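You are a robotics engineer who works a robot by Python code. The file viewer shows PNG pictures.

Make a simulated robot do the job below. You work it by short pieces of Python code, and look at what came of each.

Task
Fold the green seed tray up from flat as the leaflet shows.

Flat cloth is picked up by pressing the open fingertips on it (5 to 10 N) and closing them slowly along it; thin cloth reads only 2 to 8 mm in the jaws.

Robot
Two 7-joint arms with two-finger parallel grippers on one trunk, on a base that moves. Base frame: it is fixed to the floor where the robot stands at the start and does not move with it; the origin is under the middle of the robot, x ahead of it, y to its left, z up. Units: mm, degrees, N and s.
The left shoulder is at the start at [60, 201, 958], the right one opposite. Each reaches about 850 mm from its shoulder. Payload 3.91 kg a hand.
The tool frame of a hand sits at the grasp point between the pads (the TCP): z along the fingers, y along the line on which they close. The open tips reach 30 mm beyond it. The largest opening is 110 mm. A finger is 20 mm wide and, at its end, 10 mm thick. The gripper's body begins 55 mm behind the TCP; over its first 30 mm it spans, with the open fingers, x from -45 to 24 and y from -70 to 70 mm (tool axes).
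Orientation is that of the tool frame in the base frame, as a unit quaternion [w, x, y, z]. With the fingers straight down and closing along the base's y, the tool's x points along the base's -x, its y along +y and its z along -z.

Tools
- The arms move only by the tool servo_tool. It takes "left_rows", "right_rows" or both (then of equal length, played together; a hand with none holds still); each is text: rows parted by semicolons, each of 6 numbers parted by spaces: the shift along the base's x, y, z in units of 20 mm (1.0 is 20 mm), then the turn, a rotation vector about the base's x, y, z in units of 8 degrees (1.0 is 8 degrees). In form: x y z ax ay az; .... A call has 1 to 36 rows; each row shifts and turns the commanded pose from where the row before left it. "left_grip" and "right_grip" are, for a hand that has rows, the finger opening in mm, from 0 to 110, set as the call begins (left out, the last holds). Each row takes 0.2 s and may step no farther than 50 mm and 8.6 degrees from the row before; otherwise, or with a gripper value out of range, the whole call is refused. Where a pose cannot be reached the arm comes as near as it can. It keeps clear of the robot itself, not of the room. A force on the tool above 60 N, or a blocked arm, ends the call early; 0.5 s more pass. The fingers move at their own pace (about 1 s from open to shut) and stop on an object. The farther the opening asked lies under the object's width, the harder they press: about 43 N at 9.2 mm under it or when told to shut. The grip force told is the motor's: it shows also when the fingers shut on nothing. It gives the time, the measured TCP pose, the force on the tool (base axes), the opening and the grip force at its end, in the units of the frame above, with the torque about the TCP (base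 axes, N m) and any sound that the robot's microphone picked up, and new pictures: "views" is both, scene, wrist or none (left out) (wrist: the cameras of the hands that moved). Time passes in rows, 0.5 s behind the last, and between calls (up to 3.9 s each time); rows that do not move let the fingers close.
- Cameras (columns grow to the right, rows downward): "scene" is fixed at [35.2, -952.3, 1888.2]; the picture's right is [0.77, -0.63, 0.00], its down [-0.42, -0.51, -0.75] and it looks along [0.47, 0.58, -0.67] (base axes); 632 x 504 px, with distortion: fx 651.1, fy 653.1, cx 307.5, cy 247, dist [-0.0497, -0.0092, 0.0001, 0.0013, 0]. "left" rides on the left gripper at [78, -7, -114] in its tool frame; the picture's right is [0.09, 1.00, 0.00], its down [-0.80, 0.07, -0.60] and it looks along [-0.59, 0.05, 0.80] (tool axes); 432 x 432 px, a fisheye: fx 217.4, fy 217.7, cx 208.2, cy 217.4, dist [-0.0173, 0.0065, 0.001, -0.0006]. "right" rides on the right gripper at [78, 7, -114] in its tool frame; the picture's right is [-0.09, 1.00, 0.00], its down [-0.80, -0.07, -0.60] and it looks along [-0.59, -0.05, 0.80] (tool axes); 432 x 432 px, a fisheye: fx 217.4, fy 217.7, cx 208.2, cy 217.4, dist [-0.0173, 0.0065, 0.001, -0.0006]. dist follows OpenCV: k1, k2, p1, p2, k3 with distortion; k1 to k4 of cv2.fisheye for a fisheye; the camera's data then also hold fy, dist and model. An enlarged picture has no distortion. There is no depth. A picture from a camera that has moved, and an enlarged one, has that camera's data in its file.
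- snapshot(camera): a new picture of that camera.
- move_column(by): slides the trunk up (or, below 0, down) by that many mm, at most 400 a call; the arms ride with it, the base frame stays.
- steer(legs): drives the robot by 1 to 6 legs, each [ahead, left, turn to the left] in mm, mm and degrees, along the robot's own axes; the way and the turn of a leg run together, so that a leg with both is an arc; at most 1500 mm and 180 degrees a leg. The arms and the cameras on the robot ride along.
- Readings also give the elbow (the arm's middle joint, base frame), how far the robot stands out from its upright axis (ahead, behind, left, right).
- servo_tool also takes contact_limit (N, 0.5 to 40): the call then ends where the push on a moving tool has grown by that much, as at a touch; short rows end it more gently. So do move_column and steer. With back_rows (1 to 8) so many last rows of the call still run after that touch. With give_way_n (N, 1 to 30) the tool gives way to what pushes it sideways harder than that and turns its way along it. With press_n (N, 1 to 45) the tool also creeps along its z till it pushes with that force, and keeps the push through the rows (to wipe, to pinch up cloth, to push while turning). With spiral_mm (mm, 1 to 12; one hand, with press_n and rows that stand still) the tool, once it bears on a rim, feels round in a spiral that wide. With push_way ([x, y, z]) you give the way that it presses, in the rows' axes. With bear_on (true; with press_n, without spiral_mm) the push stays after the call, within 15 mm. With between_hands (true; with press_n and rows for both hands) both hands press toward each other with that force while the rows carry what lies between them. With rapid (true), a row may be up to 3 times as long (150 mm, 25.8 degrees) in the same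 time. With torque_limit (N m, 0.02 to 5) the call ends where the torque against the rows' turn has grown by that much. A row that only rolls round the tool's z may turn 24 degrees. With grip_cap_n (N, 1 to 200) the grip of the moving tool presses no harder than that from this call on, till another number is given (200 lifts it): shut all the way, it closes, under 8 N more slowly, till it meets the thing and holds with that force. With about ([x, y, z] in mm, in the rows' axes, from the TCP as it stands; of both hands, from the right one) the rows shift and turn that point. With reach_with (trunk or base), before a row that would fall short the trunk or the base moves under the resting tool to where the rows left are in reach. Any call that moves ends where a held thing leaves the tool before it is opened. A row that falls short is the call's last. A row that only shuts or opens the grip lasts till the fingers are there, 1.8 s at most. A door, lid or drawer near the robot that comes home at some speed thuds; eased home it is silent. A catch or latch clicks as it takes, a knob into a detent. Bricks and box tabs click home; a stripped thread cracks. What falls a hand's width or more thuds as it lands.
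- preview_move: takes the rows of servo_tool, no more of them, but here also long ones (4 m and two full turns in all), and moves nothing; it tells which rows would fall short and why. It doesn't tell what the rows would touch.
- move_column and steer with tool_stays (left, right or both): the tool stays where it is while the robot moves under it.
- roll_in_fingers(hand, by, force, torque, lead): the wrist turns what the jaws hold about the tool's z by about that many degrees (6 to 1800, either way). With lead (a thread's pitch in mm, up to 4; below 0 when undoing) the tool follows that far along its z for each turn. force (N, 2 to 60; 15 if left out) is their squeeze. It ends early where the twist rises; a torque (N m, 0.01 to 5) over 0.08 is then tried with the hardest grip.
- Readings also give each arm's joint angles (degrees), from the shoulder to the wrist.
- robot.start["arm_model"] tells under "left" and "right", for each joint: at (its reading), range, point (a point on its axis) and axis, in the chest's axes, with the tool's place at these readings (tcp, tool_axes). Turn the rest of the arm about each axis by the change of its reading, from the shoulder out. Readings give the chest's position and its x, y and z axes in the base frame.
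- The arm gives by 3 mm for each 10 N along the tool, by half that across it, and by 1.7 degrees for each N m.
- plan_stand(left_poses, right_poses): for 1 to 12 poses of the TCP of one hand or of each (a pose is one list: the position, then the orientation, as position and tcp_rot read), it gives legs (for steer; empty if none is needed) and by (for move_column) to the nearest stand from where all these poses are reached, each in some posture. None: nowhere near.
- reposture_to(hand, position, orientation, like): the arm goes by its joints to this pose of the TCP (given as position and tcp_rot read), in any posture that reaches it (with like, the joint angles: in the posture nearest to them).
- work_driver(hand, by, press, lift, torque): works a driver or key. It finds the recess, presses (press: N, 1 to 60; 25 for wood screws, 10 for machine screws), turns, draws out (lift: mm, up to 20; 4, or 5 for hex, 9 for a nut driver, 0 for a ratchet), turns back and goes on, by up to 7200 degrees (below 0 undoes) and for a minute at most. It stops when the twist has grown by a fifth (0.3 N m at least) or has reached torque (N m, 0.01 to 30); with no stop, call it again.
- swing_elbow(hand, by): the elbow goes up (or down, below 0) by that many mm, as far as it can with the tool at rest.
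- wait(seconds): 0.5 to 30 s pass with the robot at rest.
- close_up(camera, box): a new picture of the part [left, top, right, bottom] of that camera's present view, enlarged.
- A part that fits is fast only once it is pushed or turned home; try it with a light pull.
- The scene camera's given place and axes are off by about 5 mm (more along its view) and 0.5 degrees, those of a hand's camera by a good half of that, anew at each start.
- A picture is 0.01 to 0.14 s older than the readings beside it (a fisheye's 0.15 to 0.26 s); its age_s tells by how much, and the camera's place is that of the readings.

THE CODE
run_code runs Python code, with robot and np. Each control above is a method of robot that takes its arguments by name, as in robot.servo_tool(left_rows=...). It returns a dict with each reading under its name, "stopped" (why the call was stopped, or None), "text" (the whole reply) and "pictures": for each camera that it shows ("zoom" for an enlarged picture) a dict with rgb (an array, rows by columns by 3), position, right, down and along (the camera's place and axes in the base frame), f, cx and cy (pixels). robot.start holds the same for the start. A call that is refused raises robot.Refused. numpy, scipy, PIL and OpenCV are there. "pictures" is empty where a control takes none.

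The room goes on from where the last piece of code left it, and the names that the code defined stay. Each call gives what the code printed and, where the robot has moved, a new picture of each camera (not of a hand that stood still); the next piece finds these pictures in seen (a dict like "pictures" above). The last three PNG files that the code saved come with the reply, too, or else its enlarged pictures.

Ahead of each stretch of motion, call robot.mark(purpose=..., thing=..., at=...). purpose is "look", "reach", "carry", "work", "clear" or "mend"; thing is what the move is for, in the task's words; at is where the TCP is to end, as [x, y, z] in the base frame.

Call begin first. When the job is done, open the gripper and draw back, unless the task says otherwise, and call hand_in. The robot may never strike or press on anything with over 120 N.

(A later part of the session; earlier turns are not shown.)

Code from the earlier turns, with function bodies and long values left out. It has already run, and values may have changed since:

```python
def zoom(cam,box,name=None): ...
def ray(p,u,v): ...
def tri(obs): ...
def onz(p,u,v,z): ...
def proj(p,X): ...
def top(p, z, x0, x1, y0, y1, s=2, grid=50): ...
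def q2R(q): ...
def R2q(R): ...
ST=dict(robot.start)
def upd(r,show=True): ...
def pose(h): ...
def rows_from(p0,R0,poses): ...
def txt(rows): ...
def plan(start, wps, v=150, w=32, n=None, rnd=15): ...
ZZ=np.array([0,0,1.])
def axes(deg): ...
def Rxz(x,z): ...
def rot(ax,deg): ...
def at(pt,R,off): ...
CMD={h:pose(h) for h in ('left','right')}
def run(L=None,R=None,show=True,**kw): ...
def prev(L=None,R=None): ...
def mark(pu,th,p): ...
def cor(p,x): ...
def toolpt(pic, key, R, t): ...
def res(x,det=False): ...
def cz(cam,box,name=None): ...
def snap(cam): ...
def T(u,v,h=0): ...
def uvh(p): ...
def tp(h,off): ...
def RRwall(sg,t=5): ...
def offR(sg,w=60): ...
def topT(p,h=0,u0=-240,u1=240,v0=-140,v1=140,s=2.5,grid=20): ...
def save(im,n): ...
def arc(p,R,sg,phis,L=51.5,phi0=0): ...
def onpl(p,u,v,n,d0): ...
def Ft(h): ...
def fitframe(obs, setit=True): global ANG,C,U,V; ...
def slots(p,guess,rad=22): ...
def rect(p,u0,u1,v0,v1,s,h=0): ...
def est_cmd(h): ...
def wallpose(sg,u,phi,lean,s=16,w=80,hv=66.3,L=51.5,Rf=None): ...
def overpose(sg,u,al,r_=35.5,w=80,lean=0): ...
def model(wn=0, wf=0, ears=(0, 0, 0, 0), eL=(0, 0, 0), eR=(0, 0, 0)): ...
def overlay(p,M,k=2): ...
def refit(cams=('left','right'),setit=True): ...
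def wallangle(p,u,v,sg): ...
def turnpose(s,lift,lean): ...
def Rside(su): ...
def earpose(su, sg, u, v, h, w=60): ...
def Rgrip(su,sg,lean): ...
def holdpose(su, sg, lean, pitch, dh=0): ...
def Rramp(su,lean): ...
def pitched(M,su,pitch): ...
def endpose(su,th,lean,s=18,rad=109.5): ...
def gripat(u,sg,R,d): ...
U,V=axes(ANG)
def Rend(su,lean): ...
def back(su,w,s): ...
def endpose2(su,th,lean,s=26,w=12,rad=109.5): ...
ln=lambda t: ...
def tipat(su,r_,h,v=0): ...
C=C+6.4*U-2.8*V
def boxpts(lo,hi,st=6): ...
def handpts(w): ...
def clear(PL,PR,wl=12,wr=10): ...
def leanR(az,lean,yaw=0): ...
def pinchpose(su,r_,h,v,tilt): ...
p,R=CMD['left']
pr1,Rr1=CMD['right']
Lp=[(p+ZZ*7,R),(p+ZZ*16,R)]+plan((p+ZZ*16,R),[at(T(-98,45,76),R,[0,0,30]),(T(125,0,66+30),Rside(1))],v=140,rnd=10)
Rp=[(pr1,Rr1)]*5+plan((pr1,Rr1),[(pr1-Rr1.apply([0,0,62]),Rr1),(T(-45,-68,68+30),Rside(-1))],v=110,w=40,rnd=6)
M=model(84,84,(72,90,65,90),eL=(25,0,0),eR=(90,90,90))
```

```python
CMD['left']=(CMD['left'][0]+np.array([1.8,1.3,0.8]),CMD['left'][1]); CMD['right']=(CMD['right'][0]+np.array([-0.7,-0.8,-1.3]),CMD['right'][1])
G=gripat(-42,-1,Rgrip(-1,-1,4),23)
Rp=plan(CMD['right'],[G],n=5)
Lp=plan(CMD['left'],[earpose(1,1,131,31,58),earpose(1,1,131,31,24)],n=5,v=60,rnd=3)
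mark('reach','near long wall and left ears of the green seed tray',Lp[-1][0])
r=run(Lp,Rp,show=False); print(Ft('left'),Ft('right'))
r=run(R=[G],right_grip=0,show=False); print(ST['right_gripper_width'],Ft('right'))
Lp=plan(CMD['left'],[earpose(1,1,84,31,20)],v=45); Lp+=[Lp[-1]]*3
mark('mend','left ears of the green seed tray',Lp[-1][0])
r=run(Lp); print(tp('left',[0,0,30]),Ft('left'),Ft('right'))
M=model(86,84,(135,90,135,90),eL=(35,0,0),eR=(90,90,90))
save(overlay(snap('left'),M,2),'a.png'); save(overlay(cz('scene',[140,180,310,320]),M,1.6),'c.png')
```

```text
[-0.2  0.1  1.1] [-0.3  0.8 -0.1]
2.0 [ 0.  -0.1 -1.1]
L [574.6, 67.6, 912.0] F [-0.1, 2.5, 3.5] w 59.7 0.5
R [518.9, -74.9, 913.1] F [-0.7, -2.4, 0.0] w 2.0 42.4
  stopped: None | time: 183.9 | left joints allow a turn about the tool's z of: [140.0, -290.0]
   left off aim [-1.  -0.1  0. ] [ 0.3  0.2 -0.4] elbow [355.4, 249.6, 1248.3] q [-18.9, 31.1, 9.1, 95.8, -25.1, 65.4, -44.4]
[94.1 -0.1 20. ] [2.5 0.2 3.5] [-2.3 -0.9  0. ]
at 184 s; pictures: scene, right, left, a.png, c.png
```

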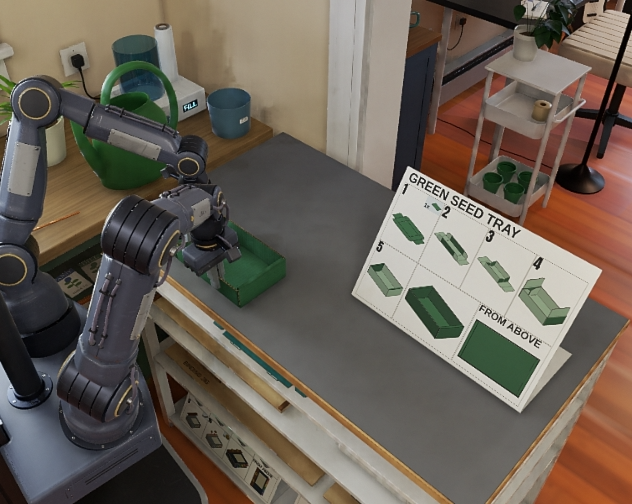

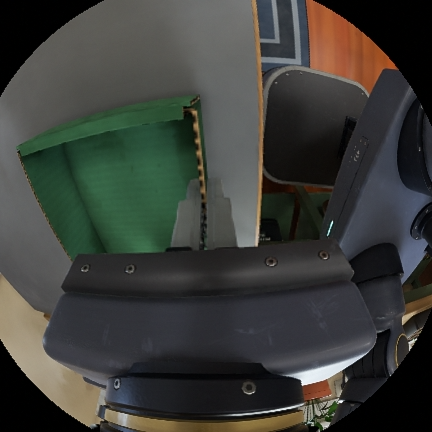

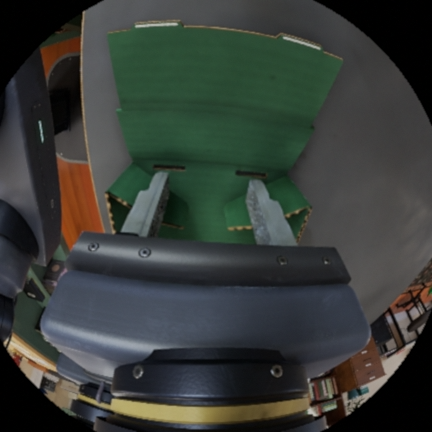

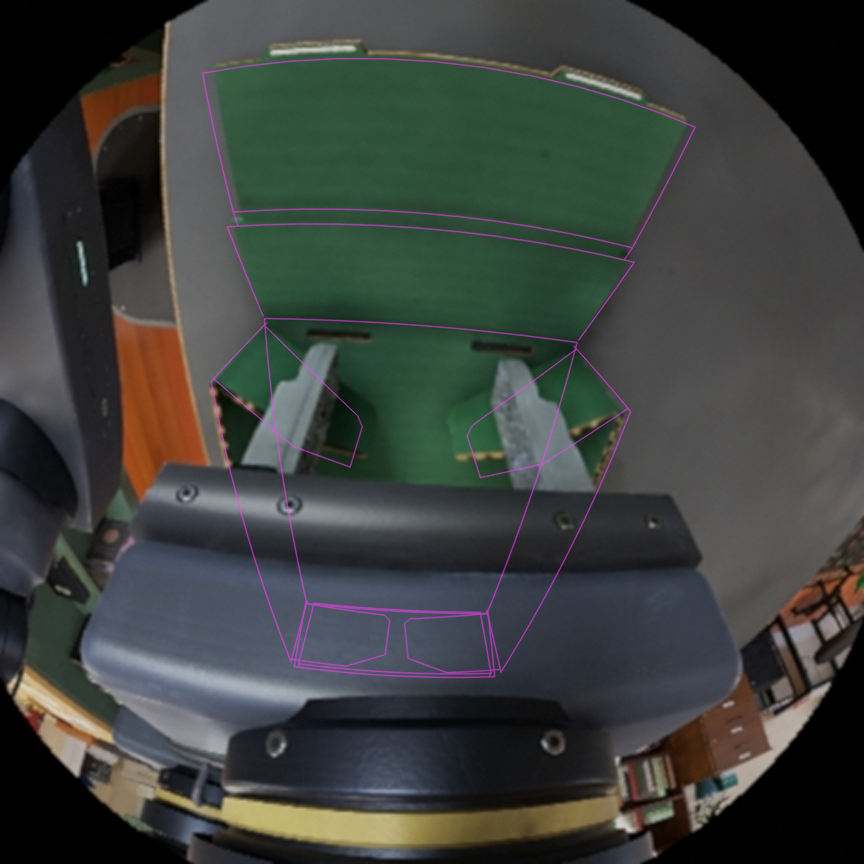

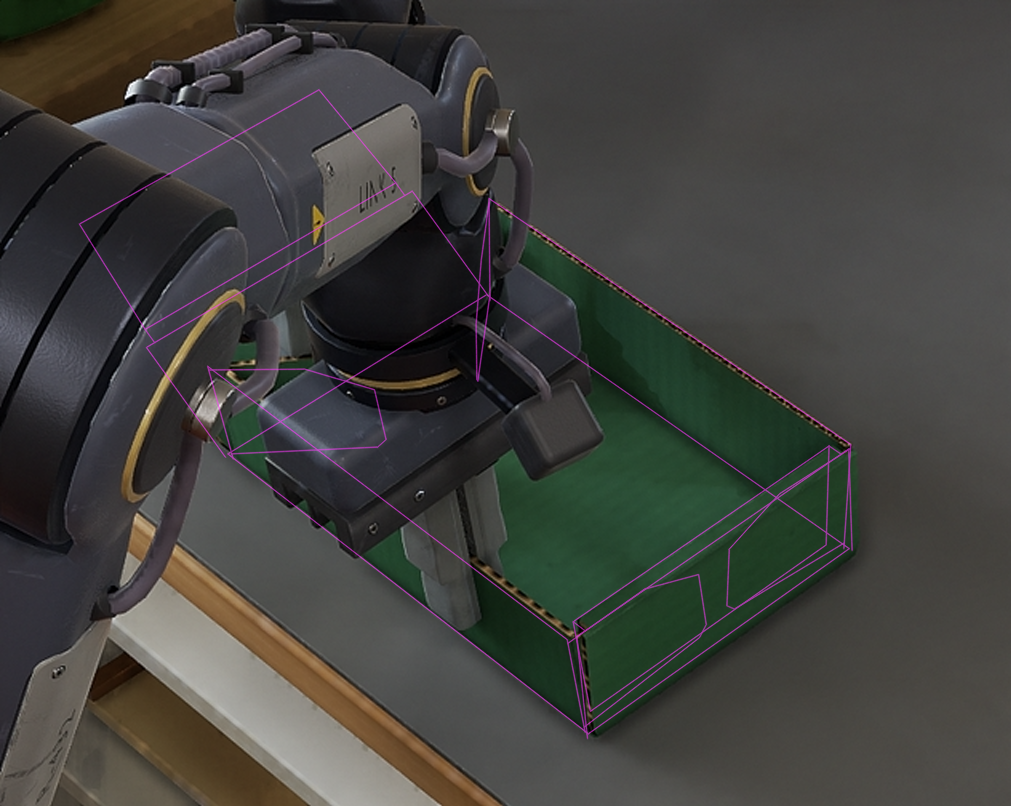

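```python
bL=back(1,12,0)
Lp=plan(CMD['left'],[earpose(1,1,73,31,18)],n=3); Lp+=[Lp[-1]]*2
Lp+=plan(Lp[-1],[earpose(1,1,100,31,28),earpose(1,1,114,31,45),earpose(1,1,122,31,68)],v=80,rnd=6)
r=run(Lp,show=False); print(Ft('left'),r['stopped'])
pa=snap('left')
Lp=plan(CMD['left'],[at(T(190,0,80),rot(ZZ,-30)*Rend(1,15),[0,0,30]),at(T(218,0,72),Rend(1,25),bL)],v=110,w=40)
mark('reach','left end wall of the green seed tray',Lp[-1][0])
if prev(Lp+[endpose2(1,t,ln(t),40) for t in (32,60,90)]+[tipat(1,93,44),tipat(1,105,20),pinchpose(1,105,17,-2,35)]):
    r=run(Lp,left_grip=12); print(tp('left',bL),Ft('left'),Ft('right'))
M=model(86,84,(78,90,76,90),eL=(30,0,0),eR=(90,90,90))
save(np.hstack([overlay(pa,M,1.6),overlay(cz('left',[10,70,230,250]),M,1.6)]),'a.png'); save(overlay(cz('scene',[120,160,310,320]),M,1.6),'c.png')
```

```text
[-0.3 -0.1  0. ] None
every row is in reach
L [557.8, 216.5, 954.9] F [0.4, 0.3, 0.1] w 12.1 0.0
R [521.0, -75.3, 912.9] F [0.1, 0.4, -0.6] w 2.0 43.0
  stopped: None | time: 189.9 | left joints allow a turn about the tool's z of: [170.0, -180.0]
   left off aim [-1.  -0.6  0.1] [ 0.1  0.2 -0.1] elbow [263.4, 312.7, 1267.9] q [-0.8, 12.3, -6.6, 101.5, 6.9, 64.4, -3.1]
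[217.6  -1.2  72. ] [0.3 0.4 0.1] [ 0.4  0.1 -0.6]
at 190 s; pictures: scene, left, a.png, c.png
```

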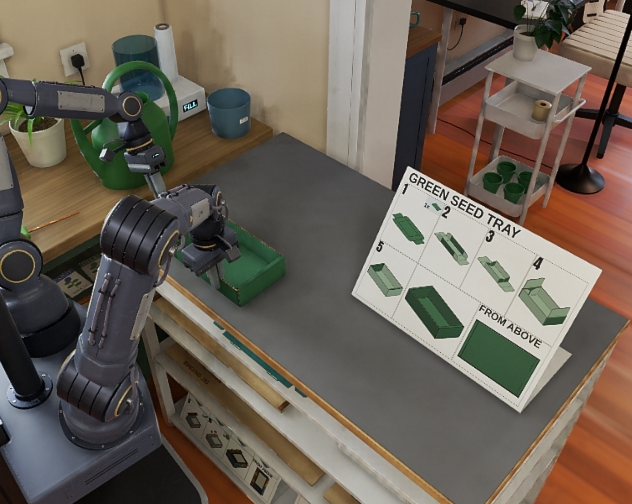

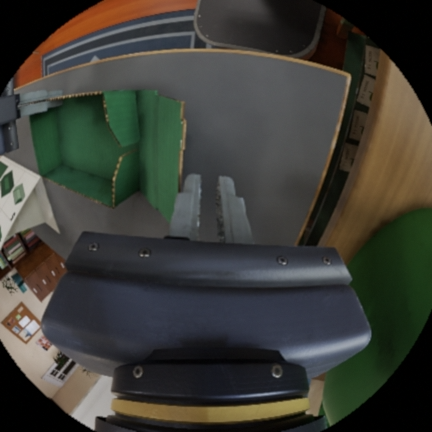

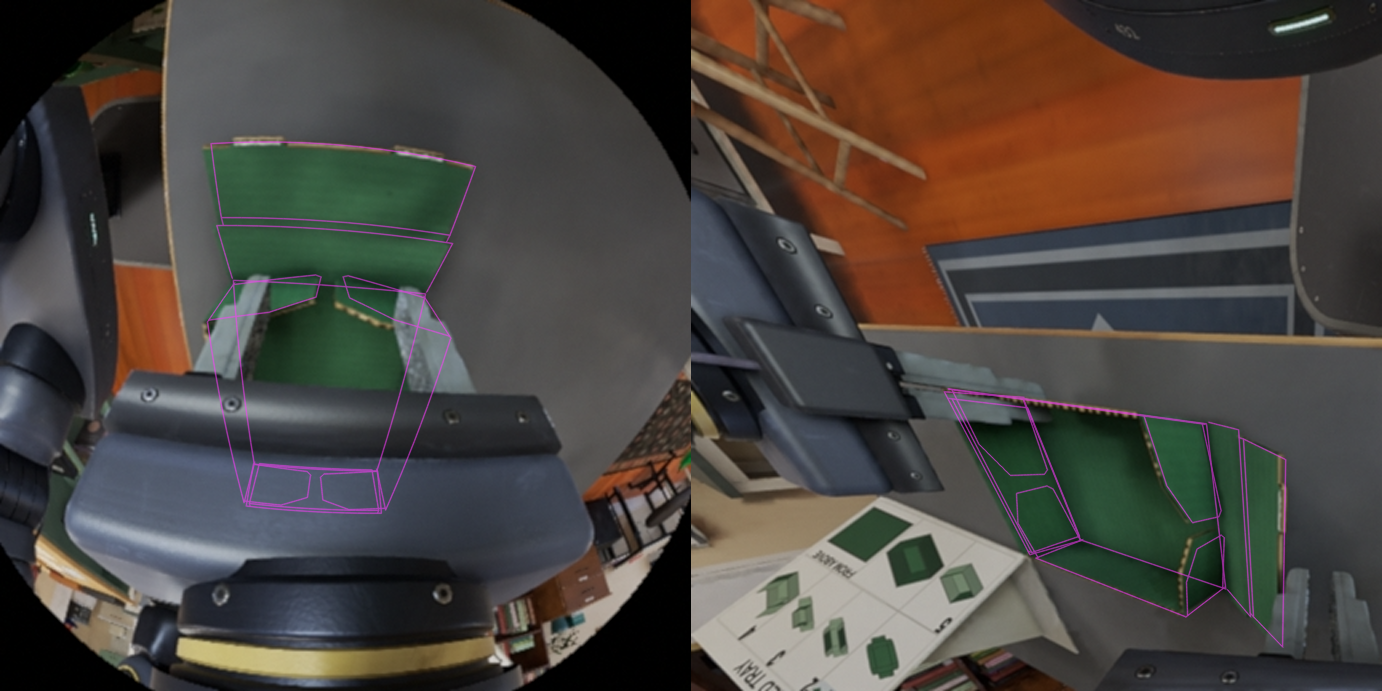

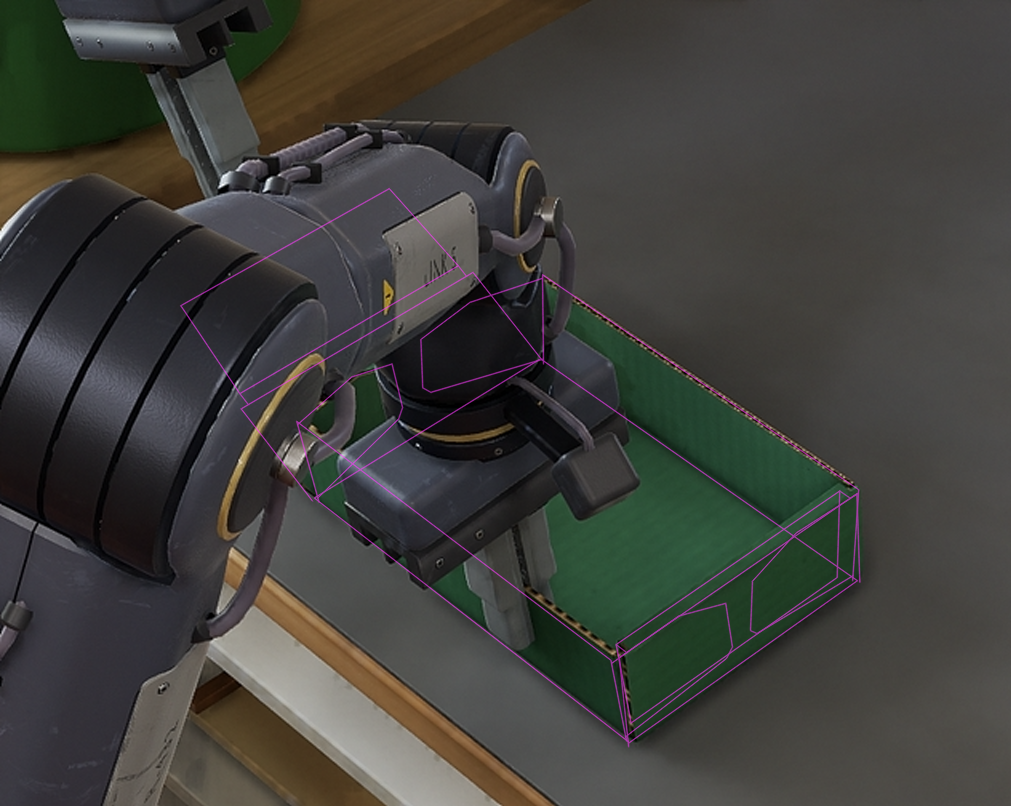

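```python
Lp=plan(CMD['left'],[at(T(212,0,34),Rend(1,25),bL),at(T(195,0,19),Rend(1,25),bL)],v=70,rnd=5)
Lp+=[endpose2(1,t,ln(t),40) for t in (32,37,43,50,56,60)]
mark('work','left end wall of the green seed tray',endpose2(1,90,0,36)[0])
r=run(Lp); print(tp('left',bL),Ft('left'),Ft('right'))
M=model(86,84,(85,90,85,90),eL=(57,3,3),eR=(90,90,90))
save(overlay(cz('left',[90,50,270,250]),M,2),'a.png')
```

```text
L [564.0, 153.8, 939.4] F [0.7, 1.0, -0.4] w 12.1 0.1
R [521.1, -75.7, 912.9] F [0.3, -0.2, 0.1] w 2.0 42.6
  stopped: None | time: 192.7 | left joints allow a turn about the tool's z of: [200.0, -210.0]
   left off aim [-1.5 -0.3 -1.2] [ 0.3  0.2 -0. ] elbow [286.2, 287.4, 1268.7] q [-15.7, 17.5, -6.4, 101.8, -6.9, 61.1, 18.6]
[159.8  -1.6  51.2] [ 0.9  0.8 -0.4] [-0.2  0.3  0.1]
at 193 s; pictures: scene, left, a.png
```

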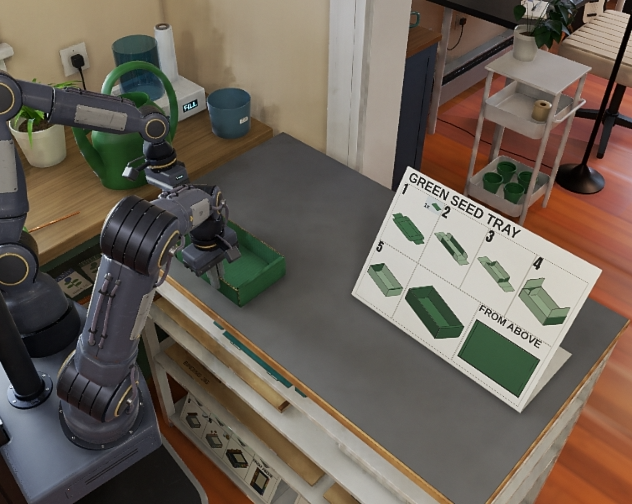

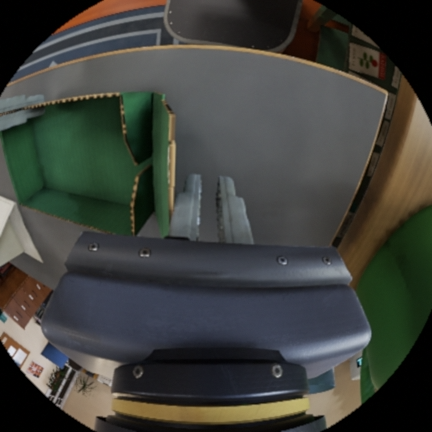

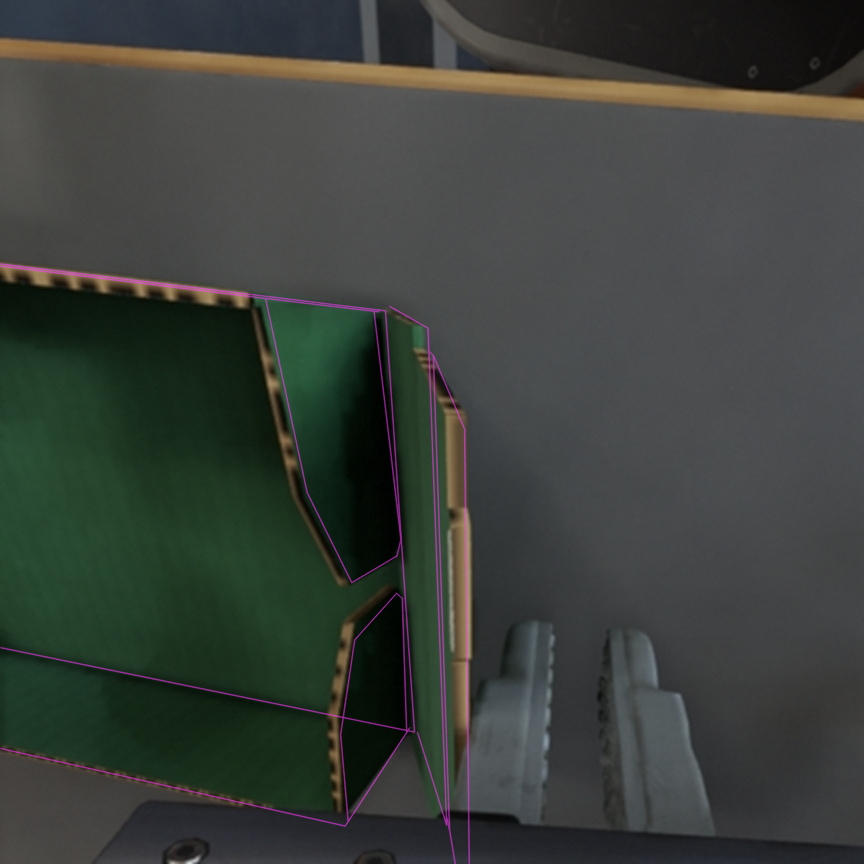

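```python
C=C-1.5*U
CMD['left']=(CMD['left'][0]+np.array([-1.2,-0.4,-0.5]),CMD['left'][1])
Lp=[endpose2(1,t,ln(t),s_) for t,s_ in ((65,39),(72,36),(79,32),(86,28))]
Lp+=plan(Lp[-1],[at(T(104,0,87),Rend(1,0),bL),at(T(88,0,86),Rend(1,0),bL)],n=4,v=40,rnd=4)
G2=gripat(-40.5,-1,Rgrip(-1,-1,0.5),23)
Rp=plan(CMD['right'],[G2],n=6)
mark('work','left inner wall of the green seed tray',tipat(1,105,20)[0])
r=run(Lp,Rp,show=False); print(tp('left',bL),Ft('left'),Ft('right'),r['stopped'])
pa=cz('left',[110,40,300,250])
if np.linalg.norm(Ft('left'))<8:
    r=run(plan(CMD['left'],[tipat(1,97,78),tipat(1,94,58)],n=7,v=40,rnd=3),left_grip=44); print(tp('left',[0,0,30]),Ft('left'),Ft('right'))
M=model(89,85,(90,90,90,90),eL=(90,70,20),eR=(90,90,90))
save(np.hstack([overlay(pa,[],1.6),overlay(cz('left',[110,40,300,250]),M,1.6)]),'a.png')
```

```text
[90.8 -0.1 85.2] [4.7 0.2 0.2] [-3.8 -1.   1.2] None
L [574.5, 65.4, 951.3] F [-0.4, -1.5, 2.0] w 43.4 0.6
R [523.4, -74.6, 912.2] F [1.5, 0.3, 0.2] w 2.0 43.1
  stopped: None | time: 196.4 | left joints allow a turn about the tool's z of: [230.0, -200.0]
   left off aim [-0.3 -0.7  1.3] [ 0.3  0.1 -0.6] elbow [328.9, 227.8, 1268.5] q [-30.6, 28.4, -4.7, 92.0, -17.0, 69.7, 39.1]
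[93.5 -0.4 59.3] [-1.4 -0.6  2. ] [0.1 1.5 0.2]
at 196 s; pictures: scene, right, left, a.png
```

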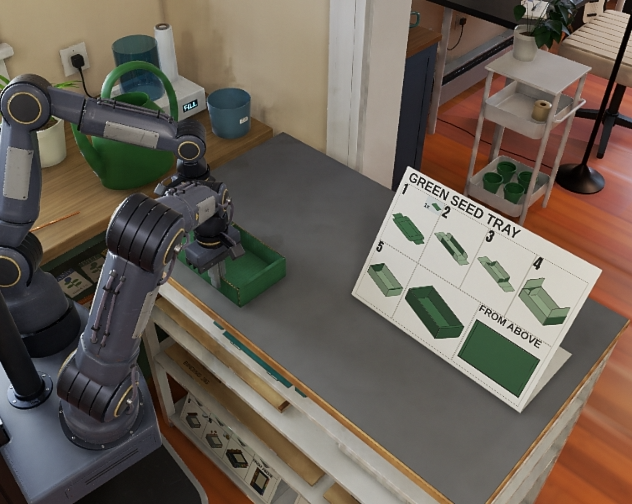

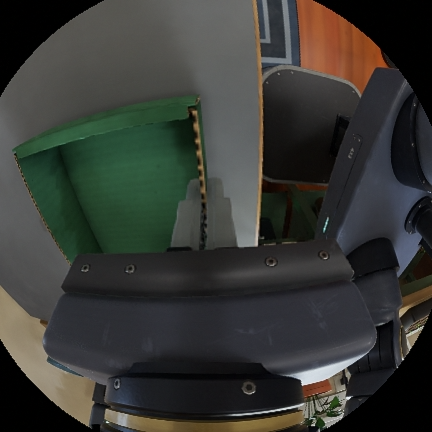

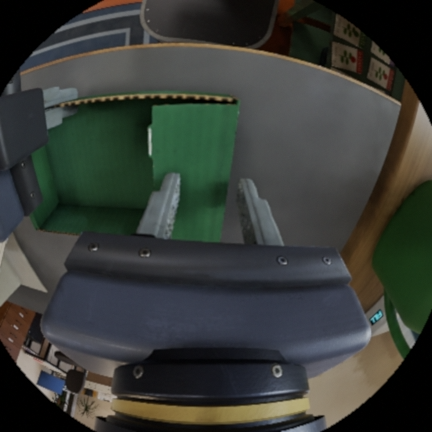

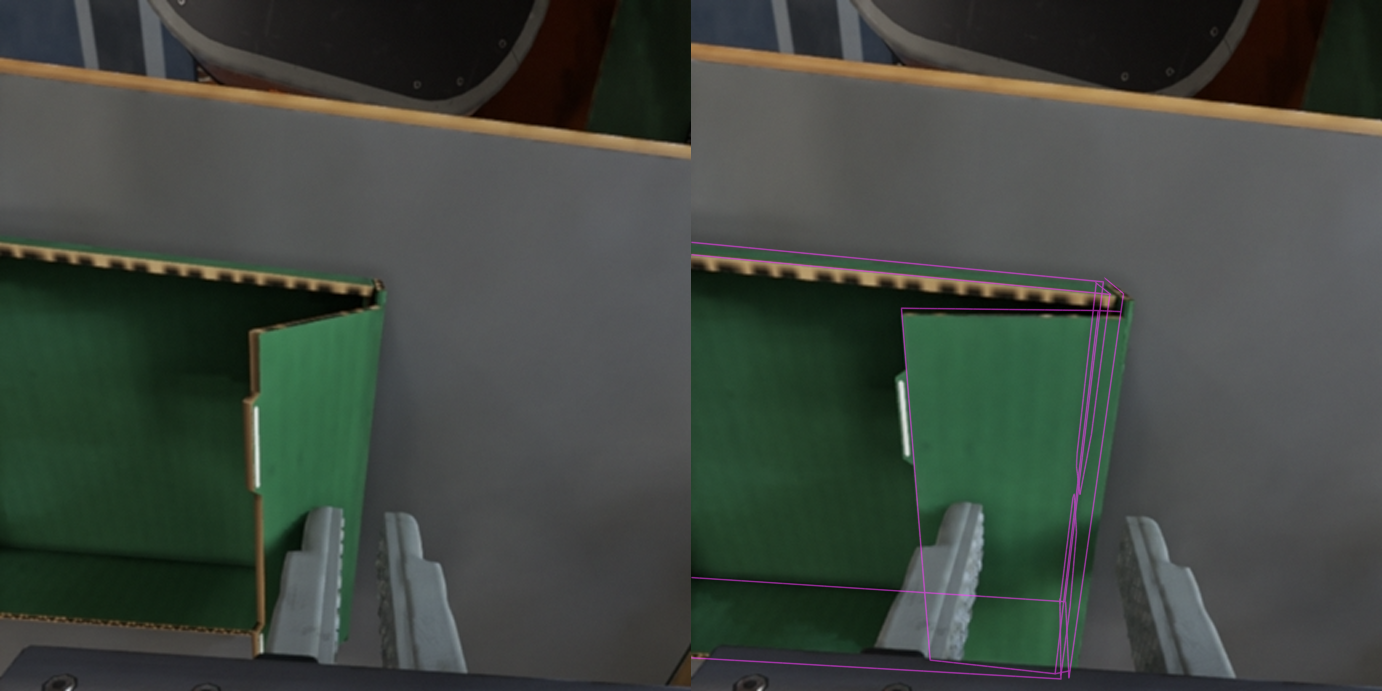

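```python
C=C+1.2*U
r=run(plan(CMD['left'],[tipat(1,93.5,43)],n=4),show=False); print(tp('left',[0,0,30]),Ft('left'),Ft('right'))
pa=cz('left',[110,40,300,250])
if np.linalg.norm(Ft('left'))<13:
    r=run(plan(CMD['left'],[tipat(1,95,26)],n=6),left_grip=35); print(tp('left',[0,0,30]),Ft('left'),Ft('right'))
save(np.hstack([overlay(pa,[],1.6),overlay(cz('left',[110,40,300,250]),[],1.6)]),'a.png')
```

```text
[94.5 -0.2 41.8] [-0.4 -0.9  1.8] [ 0.2  0.5 -0.5]
L [574.5, 67.3, 918.2] F [0.0, -1.0, 3.3] w 34.8 0.9
R [523.1, -74.4, 912.2] F [-0.5, 1.9, 0.0] w 2.0 42.8
  stopped: None | time: 199.3 | left joints allow a turn about the tool's z of: [240.0, -200.0]
   left off aim [-0.  -1.   0.2] [ 0.2  0.1 -0.5] elbow [340.2, 224.7, 1260.6] q [-29.4, 30.3, -5.2, 95.4, -17.4, 64.1, 39.2]
[94.1 -0.2 26.2] [-1.  -0.1  3.3] [ 1.9 -0.3  0. ]
at 199 s; pictures: scene, left, a.png
```

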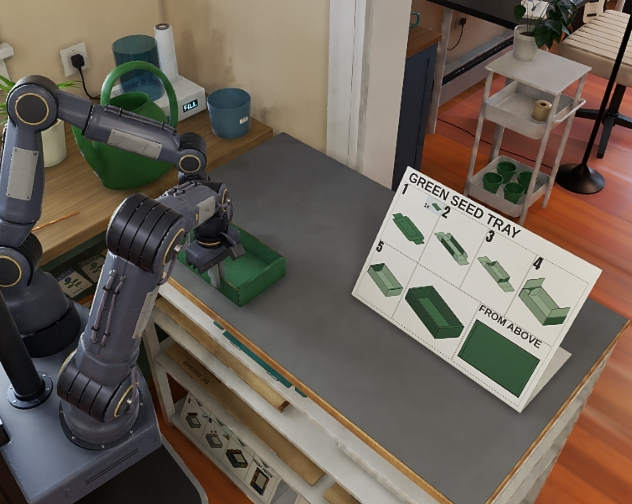

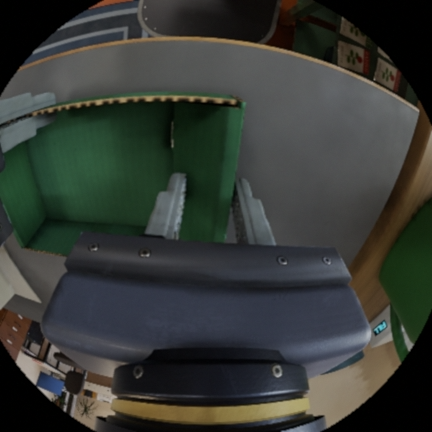

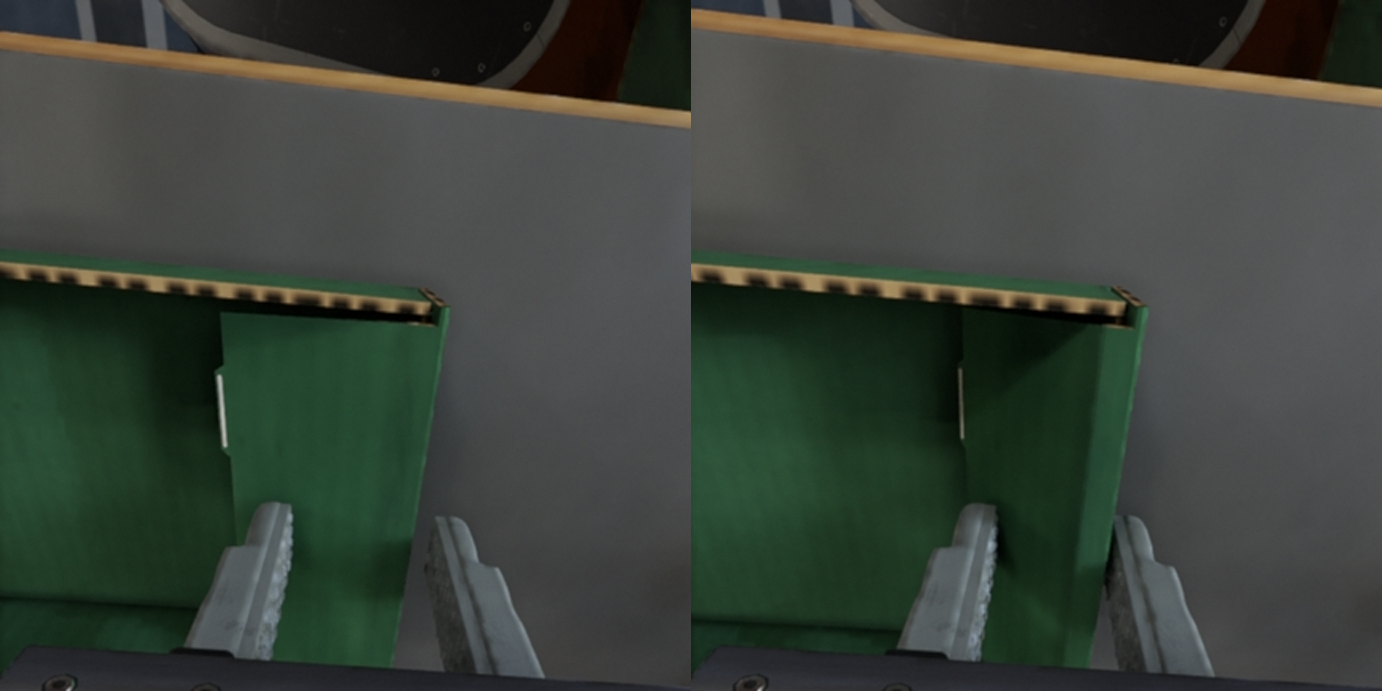

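```python
r=run(plan(CMD['left'],[tipat(1,100.5,21)],n=3),left_grip=22); print(tp('left',[0,0,30]),Ft('left'),Ft('right'))
pa=cz('left',[160,80,290,240])
if np.linalg.norm(Ft('left'))<13:
    r=run(plan(CMD['left'],[tipat(1,105,19)],n=3)+[tipat(1,105,19)]*2,left_grip=7); print(tp('left',[0,0,30]),Ft('left'),Ft('right'))
save(np.hstack([overlay(pa,[],1.6),overlay(cz('left',[160,80,290,240]),[],1.6)]),'a.png')
```

```text
L [574.1, 71.7, 914.6] F [1.1, -3.0, 4.0] w 22.1 0.9
R [523.0, -74.3, 912.2] F [0.4, 2.6, -0.3] w 2.0 42.8
  stopped: None | time: 200.4 | left joints allow a turn about the tool's z of: [240.0, -200.0]
   left off aim [ 0.2 -2.1  1.6] [ 0.2  0.6 -0.3] elbow [341.7, 221.5, 1258.6] q [-28.8, 30.3, -5.3, 96.0, -17.4, 63.6, 38.8]
[98.5 -0.4 22.6] [-3.1  0.8  4. ] [ 2.5  0.7 -0.3]
L [573.4, 79.3, 914.1] F [-1.5, -1.8, 7.9] w 9.3 12.5
R [522.2, -75.0, 913.5] F [-0.9, 3.0, -0.3] w 2.0 42.9
  stopped: None | time: 201.8 | left joints allow a turn about the tool's z of: [230.0, -200.0]
   left off aim [-0.1  1.   3.1] [-0.   0.1 -0.1] elbow [339.0, 227.6, 1261.1] q [-28.3, 29.7, -5.5, 96.5, -17.5, 63.3, 38.4]
[106.   -0.   22.1] [-1.6 -1.7  7.9] [ 3.1 -0.6 -0.3]
at 202 s; pictures: scene, left, a.png
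```

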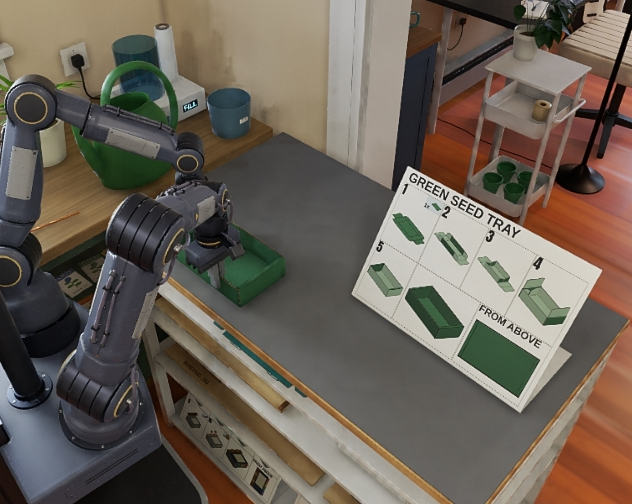

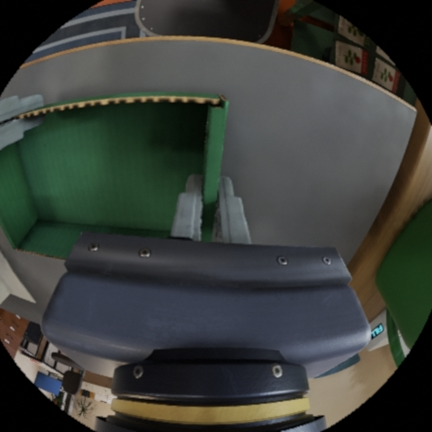

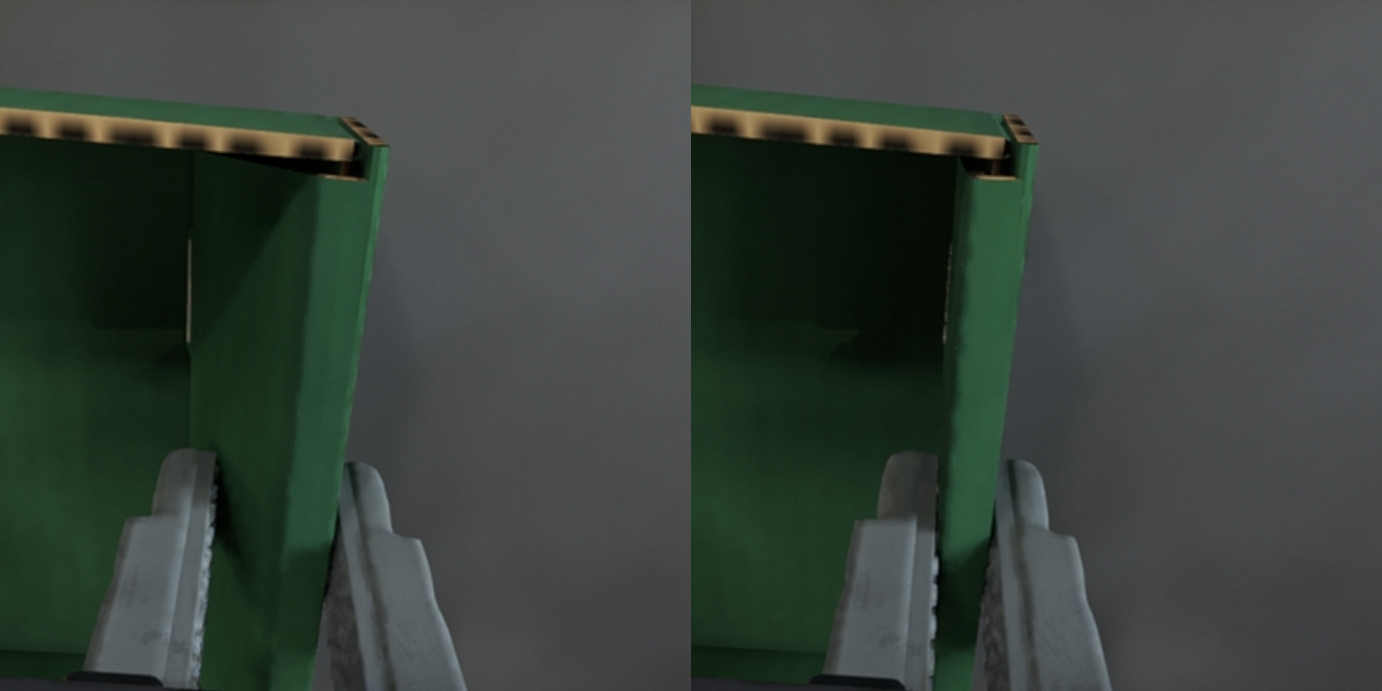

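```python
p,R=CMD['left']
PLf=pinchpose(1,105.5,18,-2,35)
RP=rot(U,8)*Rside(-1); PRf=at(T(101.5,45,67),RP,[0,0,30]); print(clear(PLf,(PRf[0]-11*ZZ,RP),10,0))
Lp=plan((p+ZZ*1.5,R),[pinchpose(1,105.5,19,-1,17),PLf],n=7,rnd=2)
pr1,Rr1=CMD['right']
Rp1=[(pr1,Rr1)]*2+plan((pr1,Rr1),[(pr1+ZZ*44,Rr1)],n=3)
Rp2=plan(Rp1[-1],[at(T(10,46,76),RP,[0,0,30]),at(T(92,46,73),RP,[0,0,30]),PRf],v=130)
print([round(clear(PLf,b_,10,20)) for b_ in Rp1+Rp2])
if prev(Lp,[CMD['right']]*len(Lp)+Rp1+Rp2+[(PRf[0]-25*ZZ,RP)]):
    mark('work','left inner wall of the green seed tray',PLf[0])
    r=run(Lp,left_grip=10,show=False); print(tp('left',[0,0,30]),Ft('left'),ST['left_gripper_width'],[l for l in r['text'].split('\n') if 'heard' in l])
    mark('reach','top fold of the left end wall',PRf[0]-9*ZZ)
    r=run([PLf],Rp1,left_grip=6,right_grip=20)
    r=run(R=Rp2,right_grip=0); print(tp('right',[0,0,30]),Ft('right'),Ft('left'))
save(np.hstack([overlay(cz('left',[170,170,250,250]),[],1.6),overlay(cz('right',[130,100,370,250]),[],1.6)]),'a.png')
```

```text
20.64326512791282
[31, 31, 31, 31, 33, 29, 24, 35, 31, 43, 55, 39, 32, 30, 27]
every row is in reach
[104.2  -1.   17.1] [-2.4 -0.1  1.1] 10.6 []
L [555.2, 75.8, 903.5] F [0.3, 0.1, 0.5] w 8.8 17.0
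R [522.9, -76.1, 957.8] F [-0.1, 0.1, 0.0] w 20.3 0.1
  stopped: None | time: 205.9 | left joints allow a turn about the tool's z of: [260.0, -160.0] | right joints allow a turn about the tool's z of: [300.0, -150.0]
   left off aim [ 0.9 -1.  -1.1] [0.4 0.  0.1] elbow [266.6, 212.8, 1284.7] q [-54.1, 22.2, -22.6, 124.3, -64.0, 32.5, 88.9]
   right off aim [ 0.6 -1.5  0.3] [-0.   0.2  0.1] elbow [298.5, -263.4, 1270.6] q [-25.3, 20.2, 5.5, 102.5, -20.8, 68.8, -55.9]
L [554.0, 77.0, 904.3] F [-0.5, -0.3, 0.8] w 8.8 17.6
R [622.0, 81.0, 960.1] F [0.2, 0.7, -0.3] w 0.0 32.6
  stopped: None | time: 208.5 | right joints allow a turn about the tool's z of: [250.0, -130.0]
   right off aim [-0.7  1.   1.4] [ 0.  -0.1  0.1] elbow [418.1, -128.3, 1196.3] q [-33.2, 54.1, 7.2, 55.2, -16.9, 90.7, -53.6]
[102.6  44.4  68.4] [ 0.7  0.3 -0.3] [-0.2 -0.5  0.8]
at 209 s; pictures: scene, right, left, a.png
```

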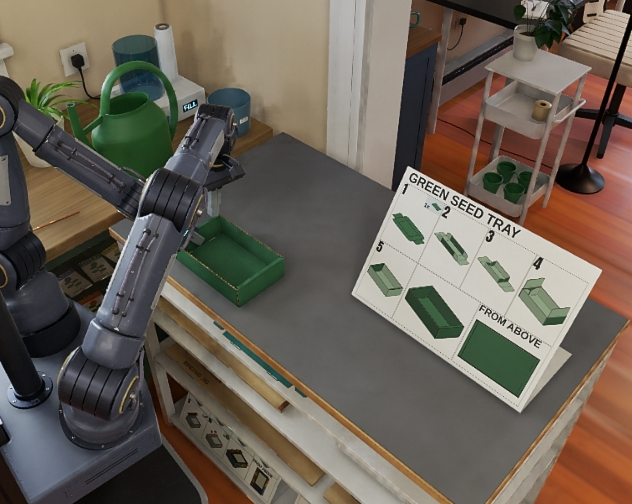

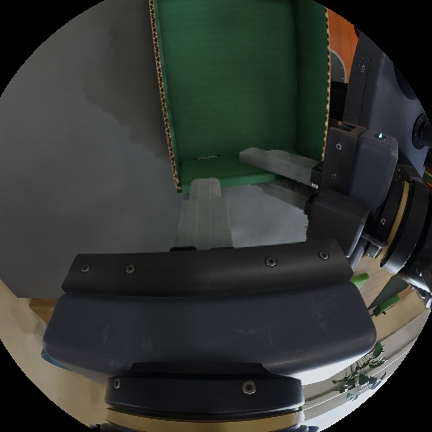

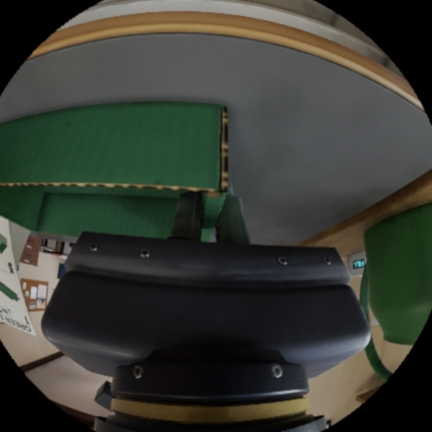

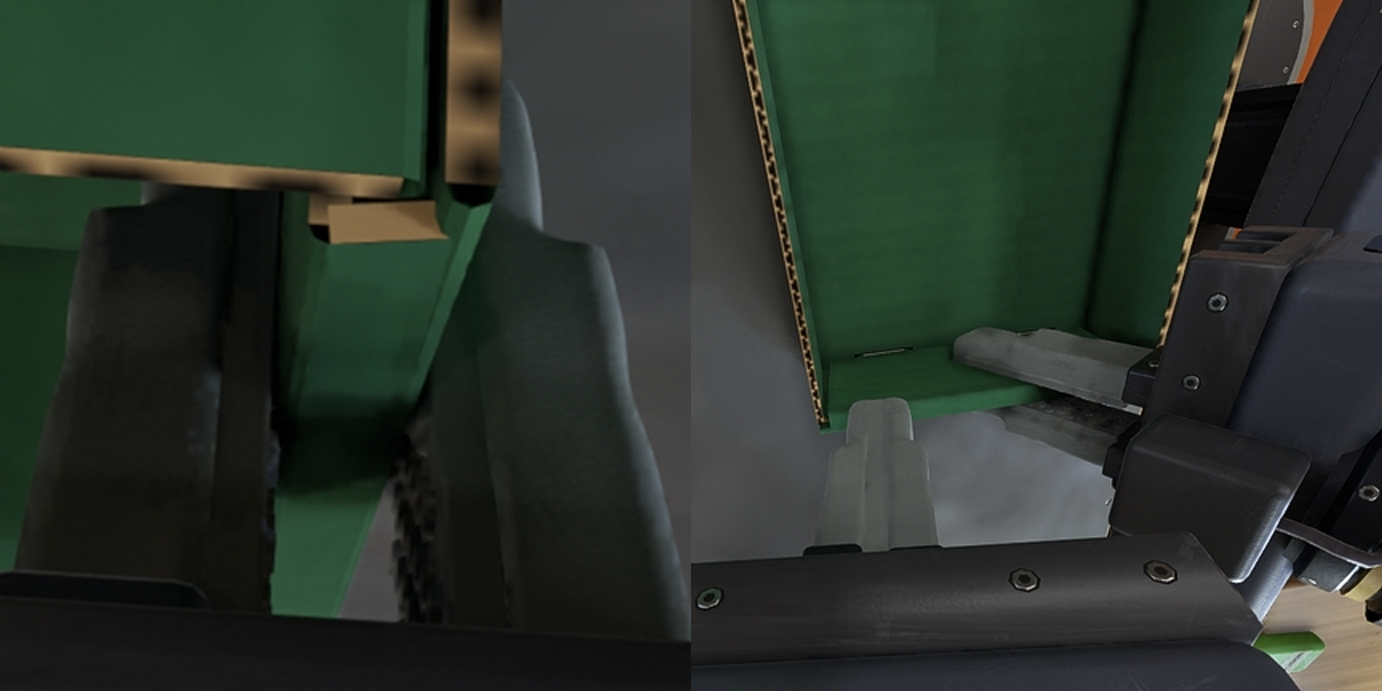

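```python
p,R=CMD['right']; p=p-1.0*U
mark('work','top fold of the left end wall',p-13*ZZ)
r=run(R=[(p-ZZ*k,R) for k in (4,9,13,16,19,22,24,24)]); print(tp('right',[0,0,30]),Ft('right'),Ft('left'))
save(np.hstack([overlay(cz('left',[170,170,250,250]),[],1.6),overlay(cz('right',[160,120,260,210]),[],1.6)]),'a.png')
```

```text
L [554.1, 77.1, 904.3] F [1.2, 2.4, -0.4] w 8.8 18.3
R [623.0, 78.1, 946.9] F [-2.7, -3.7, 24.0] w 0.0 33.0
  stopped: None | time: 210.4 | right joints allow a turn about the tool's z of: [250.0, -130.0]
   right off aim [ 0.1 -0.9 12.2] [ 0.1 -0.   0.1] elbow [421.4, -129.3, 1193.8] q [-32.4, 54.5, 7.1, 57.0, -17.1, 88.1, -53.8]
[99.7 45.1 55.2] [-3.4 -3.1 24. ] [ 2.3  1.4 -0.4]
at 210 s; pictures: scene, right, a.png
```

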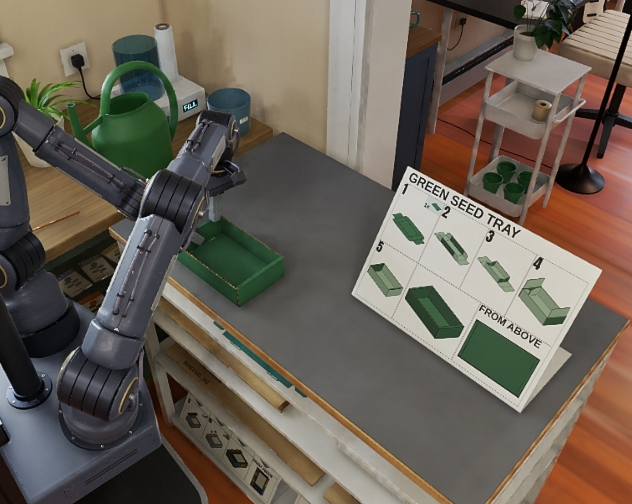

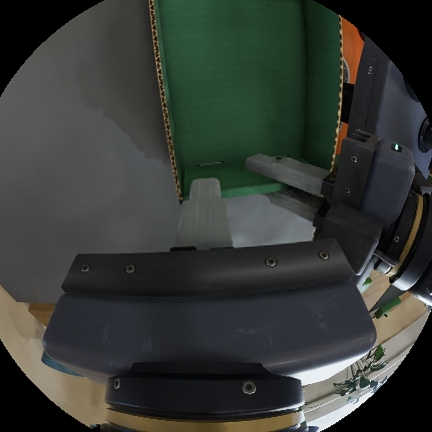

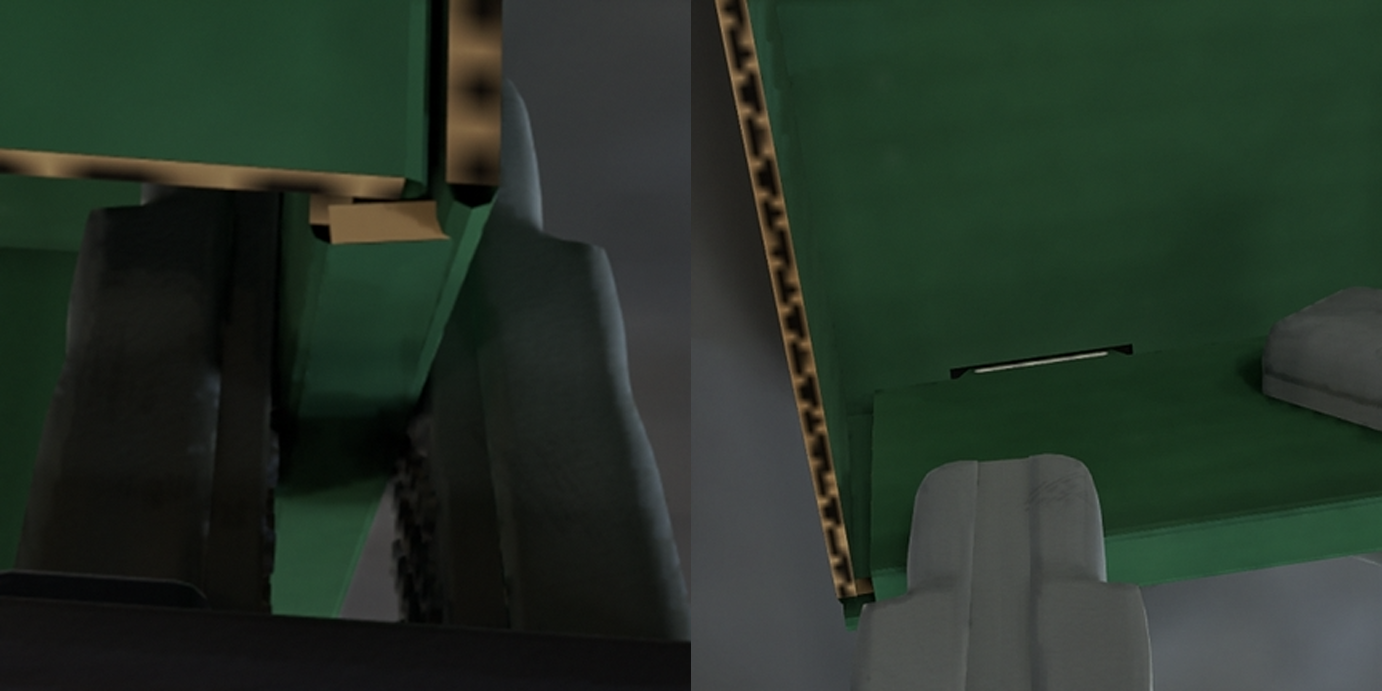

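```python
p,R=CMD['right']
r=run([CMD['left']]*6,[(p-ZZ*k,R) for k in (0.5,1,2,3,4,4)],left_grip=9); print(tp('right',[0,0,30]),Ft('right'),Ft('left'))
save(np.hstack([overlay(cz('left',[170,170,250,250]),[],1.6),overlay(cz('right',[160,120,260,210]),[],1.6)]),'a.png')
```

```text
L [554.0, 76.9, 904.6] F [-0.7, 2.8, -0.4] w 9.7 5.1
R [623.9, 77.6, 945.4] F [-3.7, -4.7, 28.2] w 0.0 33.1
  stopped: None | time: 211.8 | left joints allow a turn about the tool's z of: [260.0, -160.0] | right joints allow a turn about the tool's z of: [250.0, -130.0]
   left off aim [-0.3  0.1  0. ] [0.1 0.3 0.3] elbow [268.5, 211.2, 1289.4] q [-53.7, 22.3, -22.6, 124.1, -63.7, 32.3, 88.6]
   right off aim [ 1.  -1.4 14.7] [ 0.5 -0.4  0.2] elbow [421.4, -129.3, 1193.8] q [-32.2, 54.5, 7.2, 57.2, -17.1, 87.7, -53.9]
[99.3 46.1 53.7] [-4.3 -4.2 28.2] [ 2.9 -0.4 -0.4]
at 212 s; pictures: scene, a.png
```

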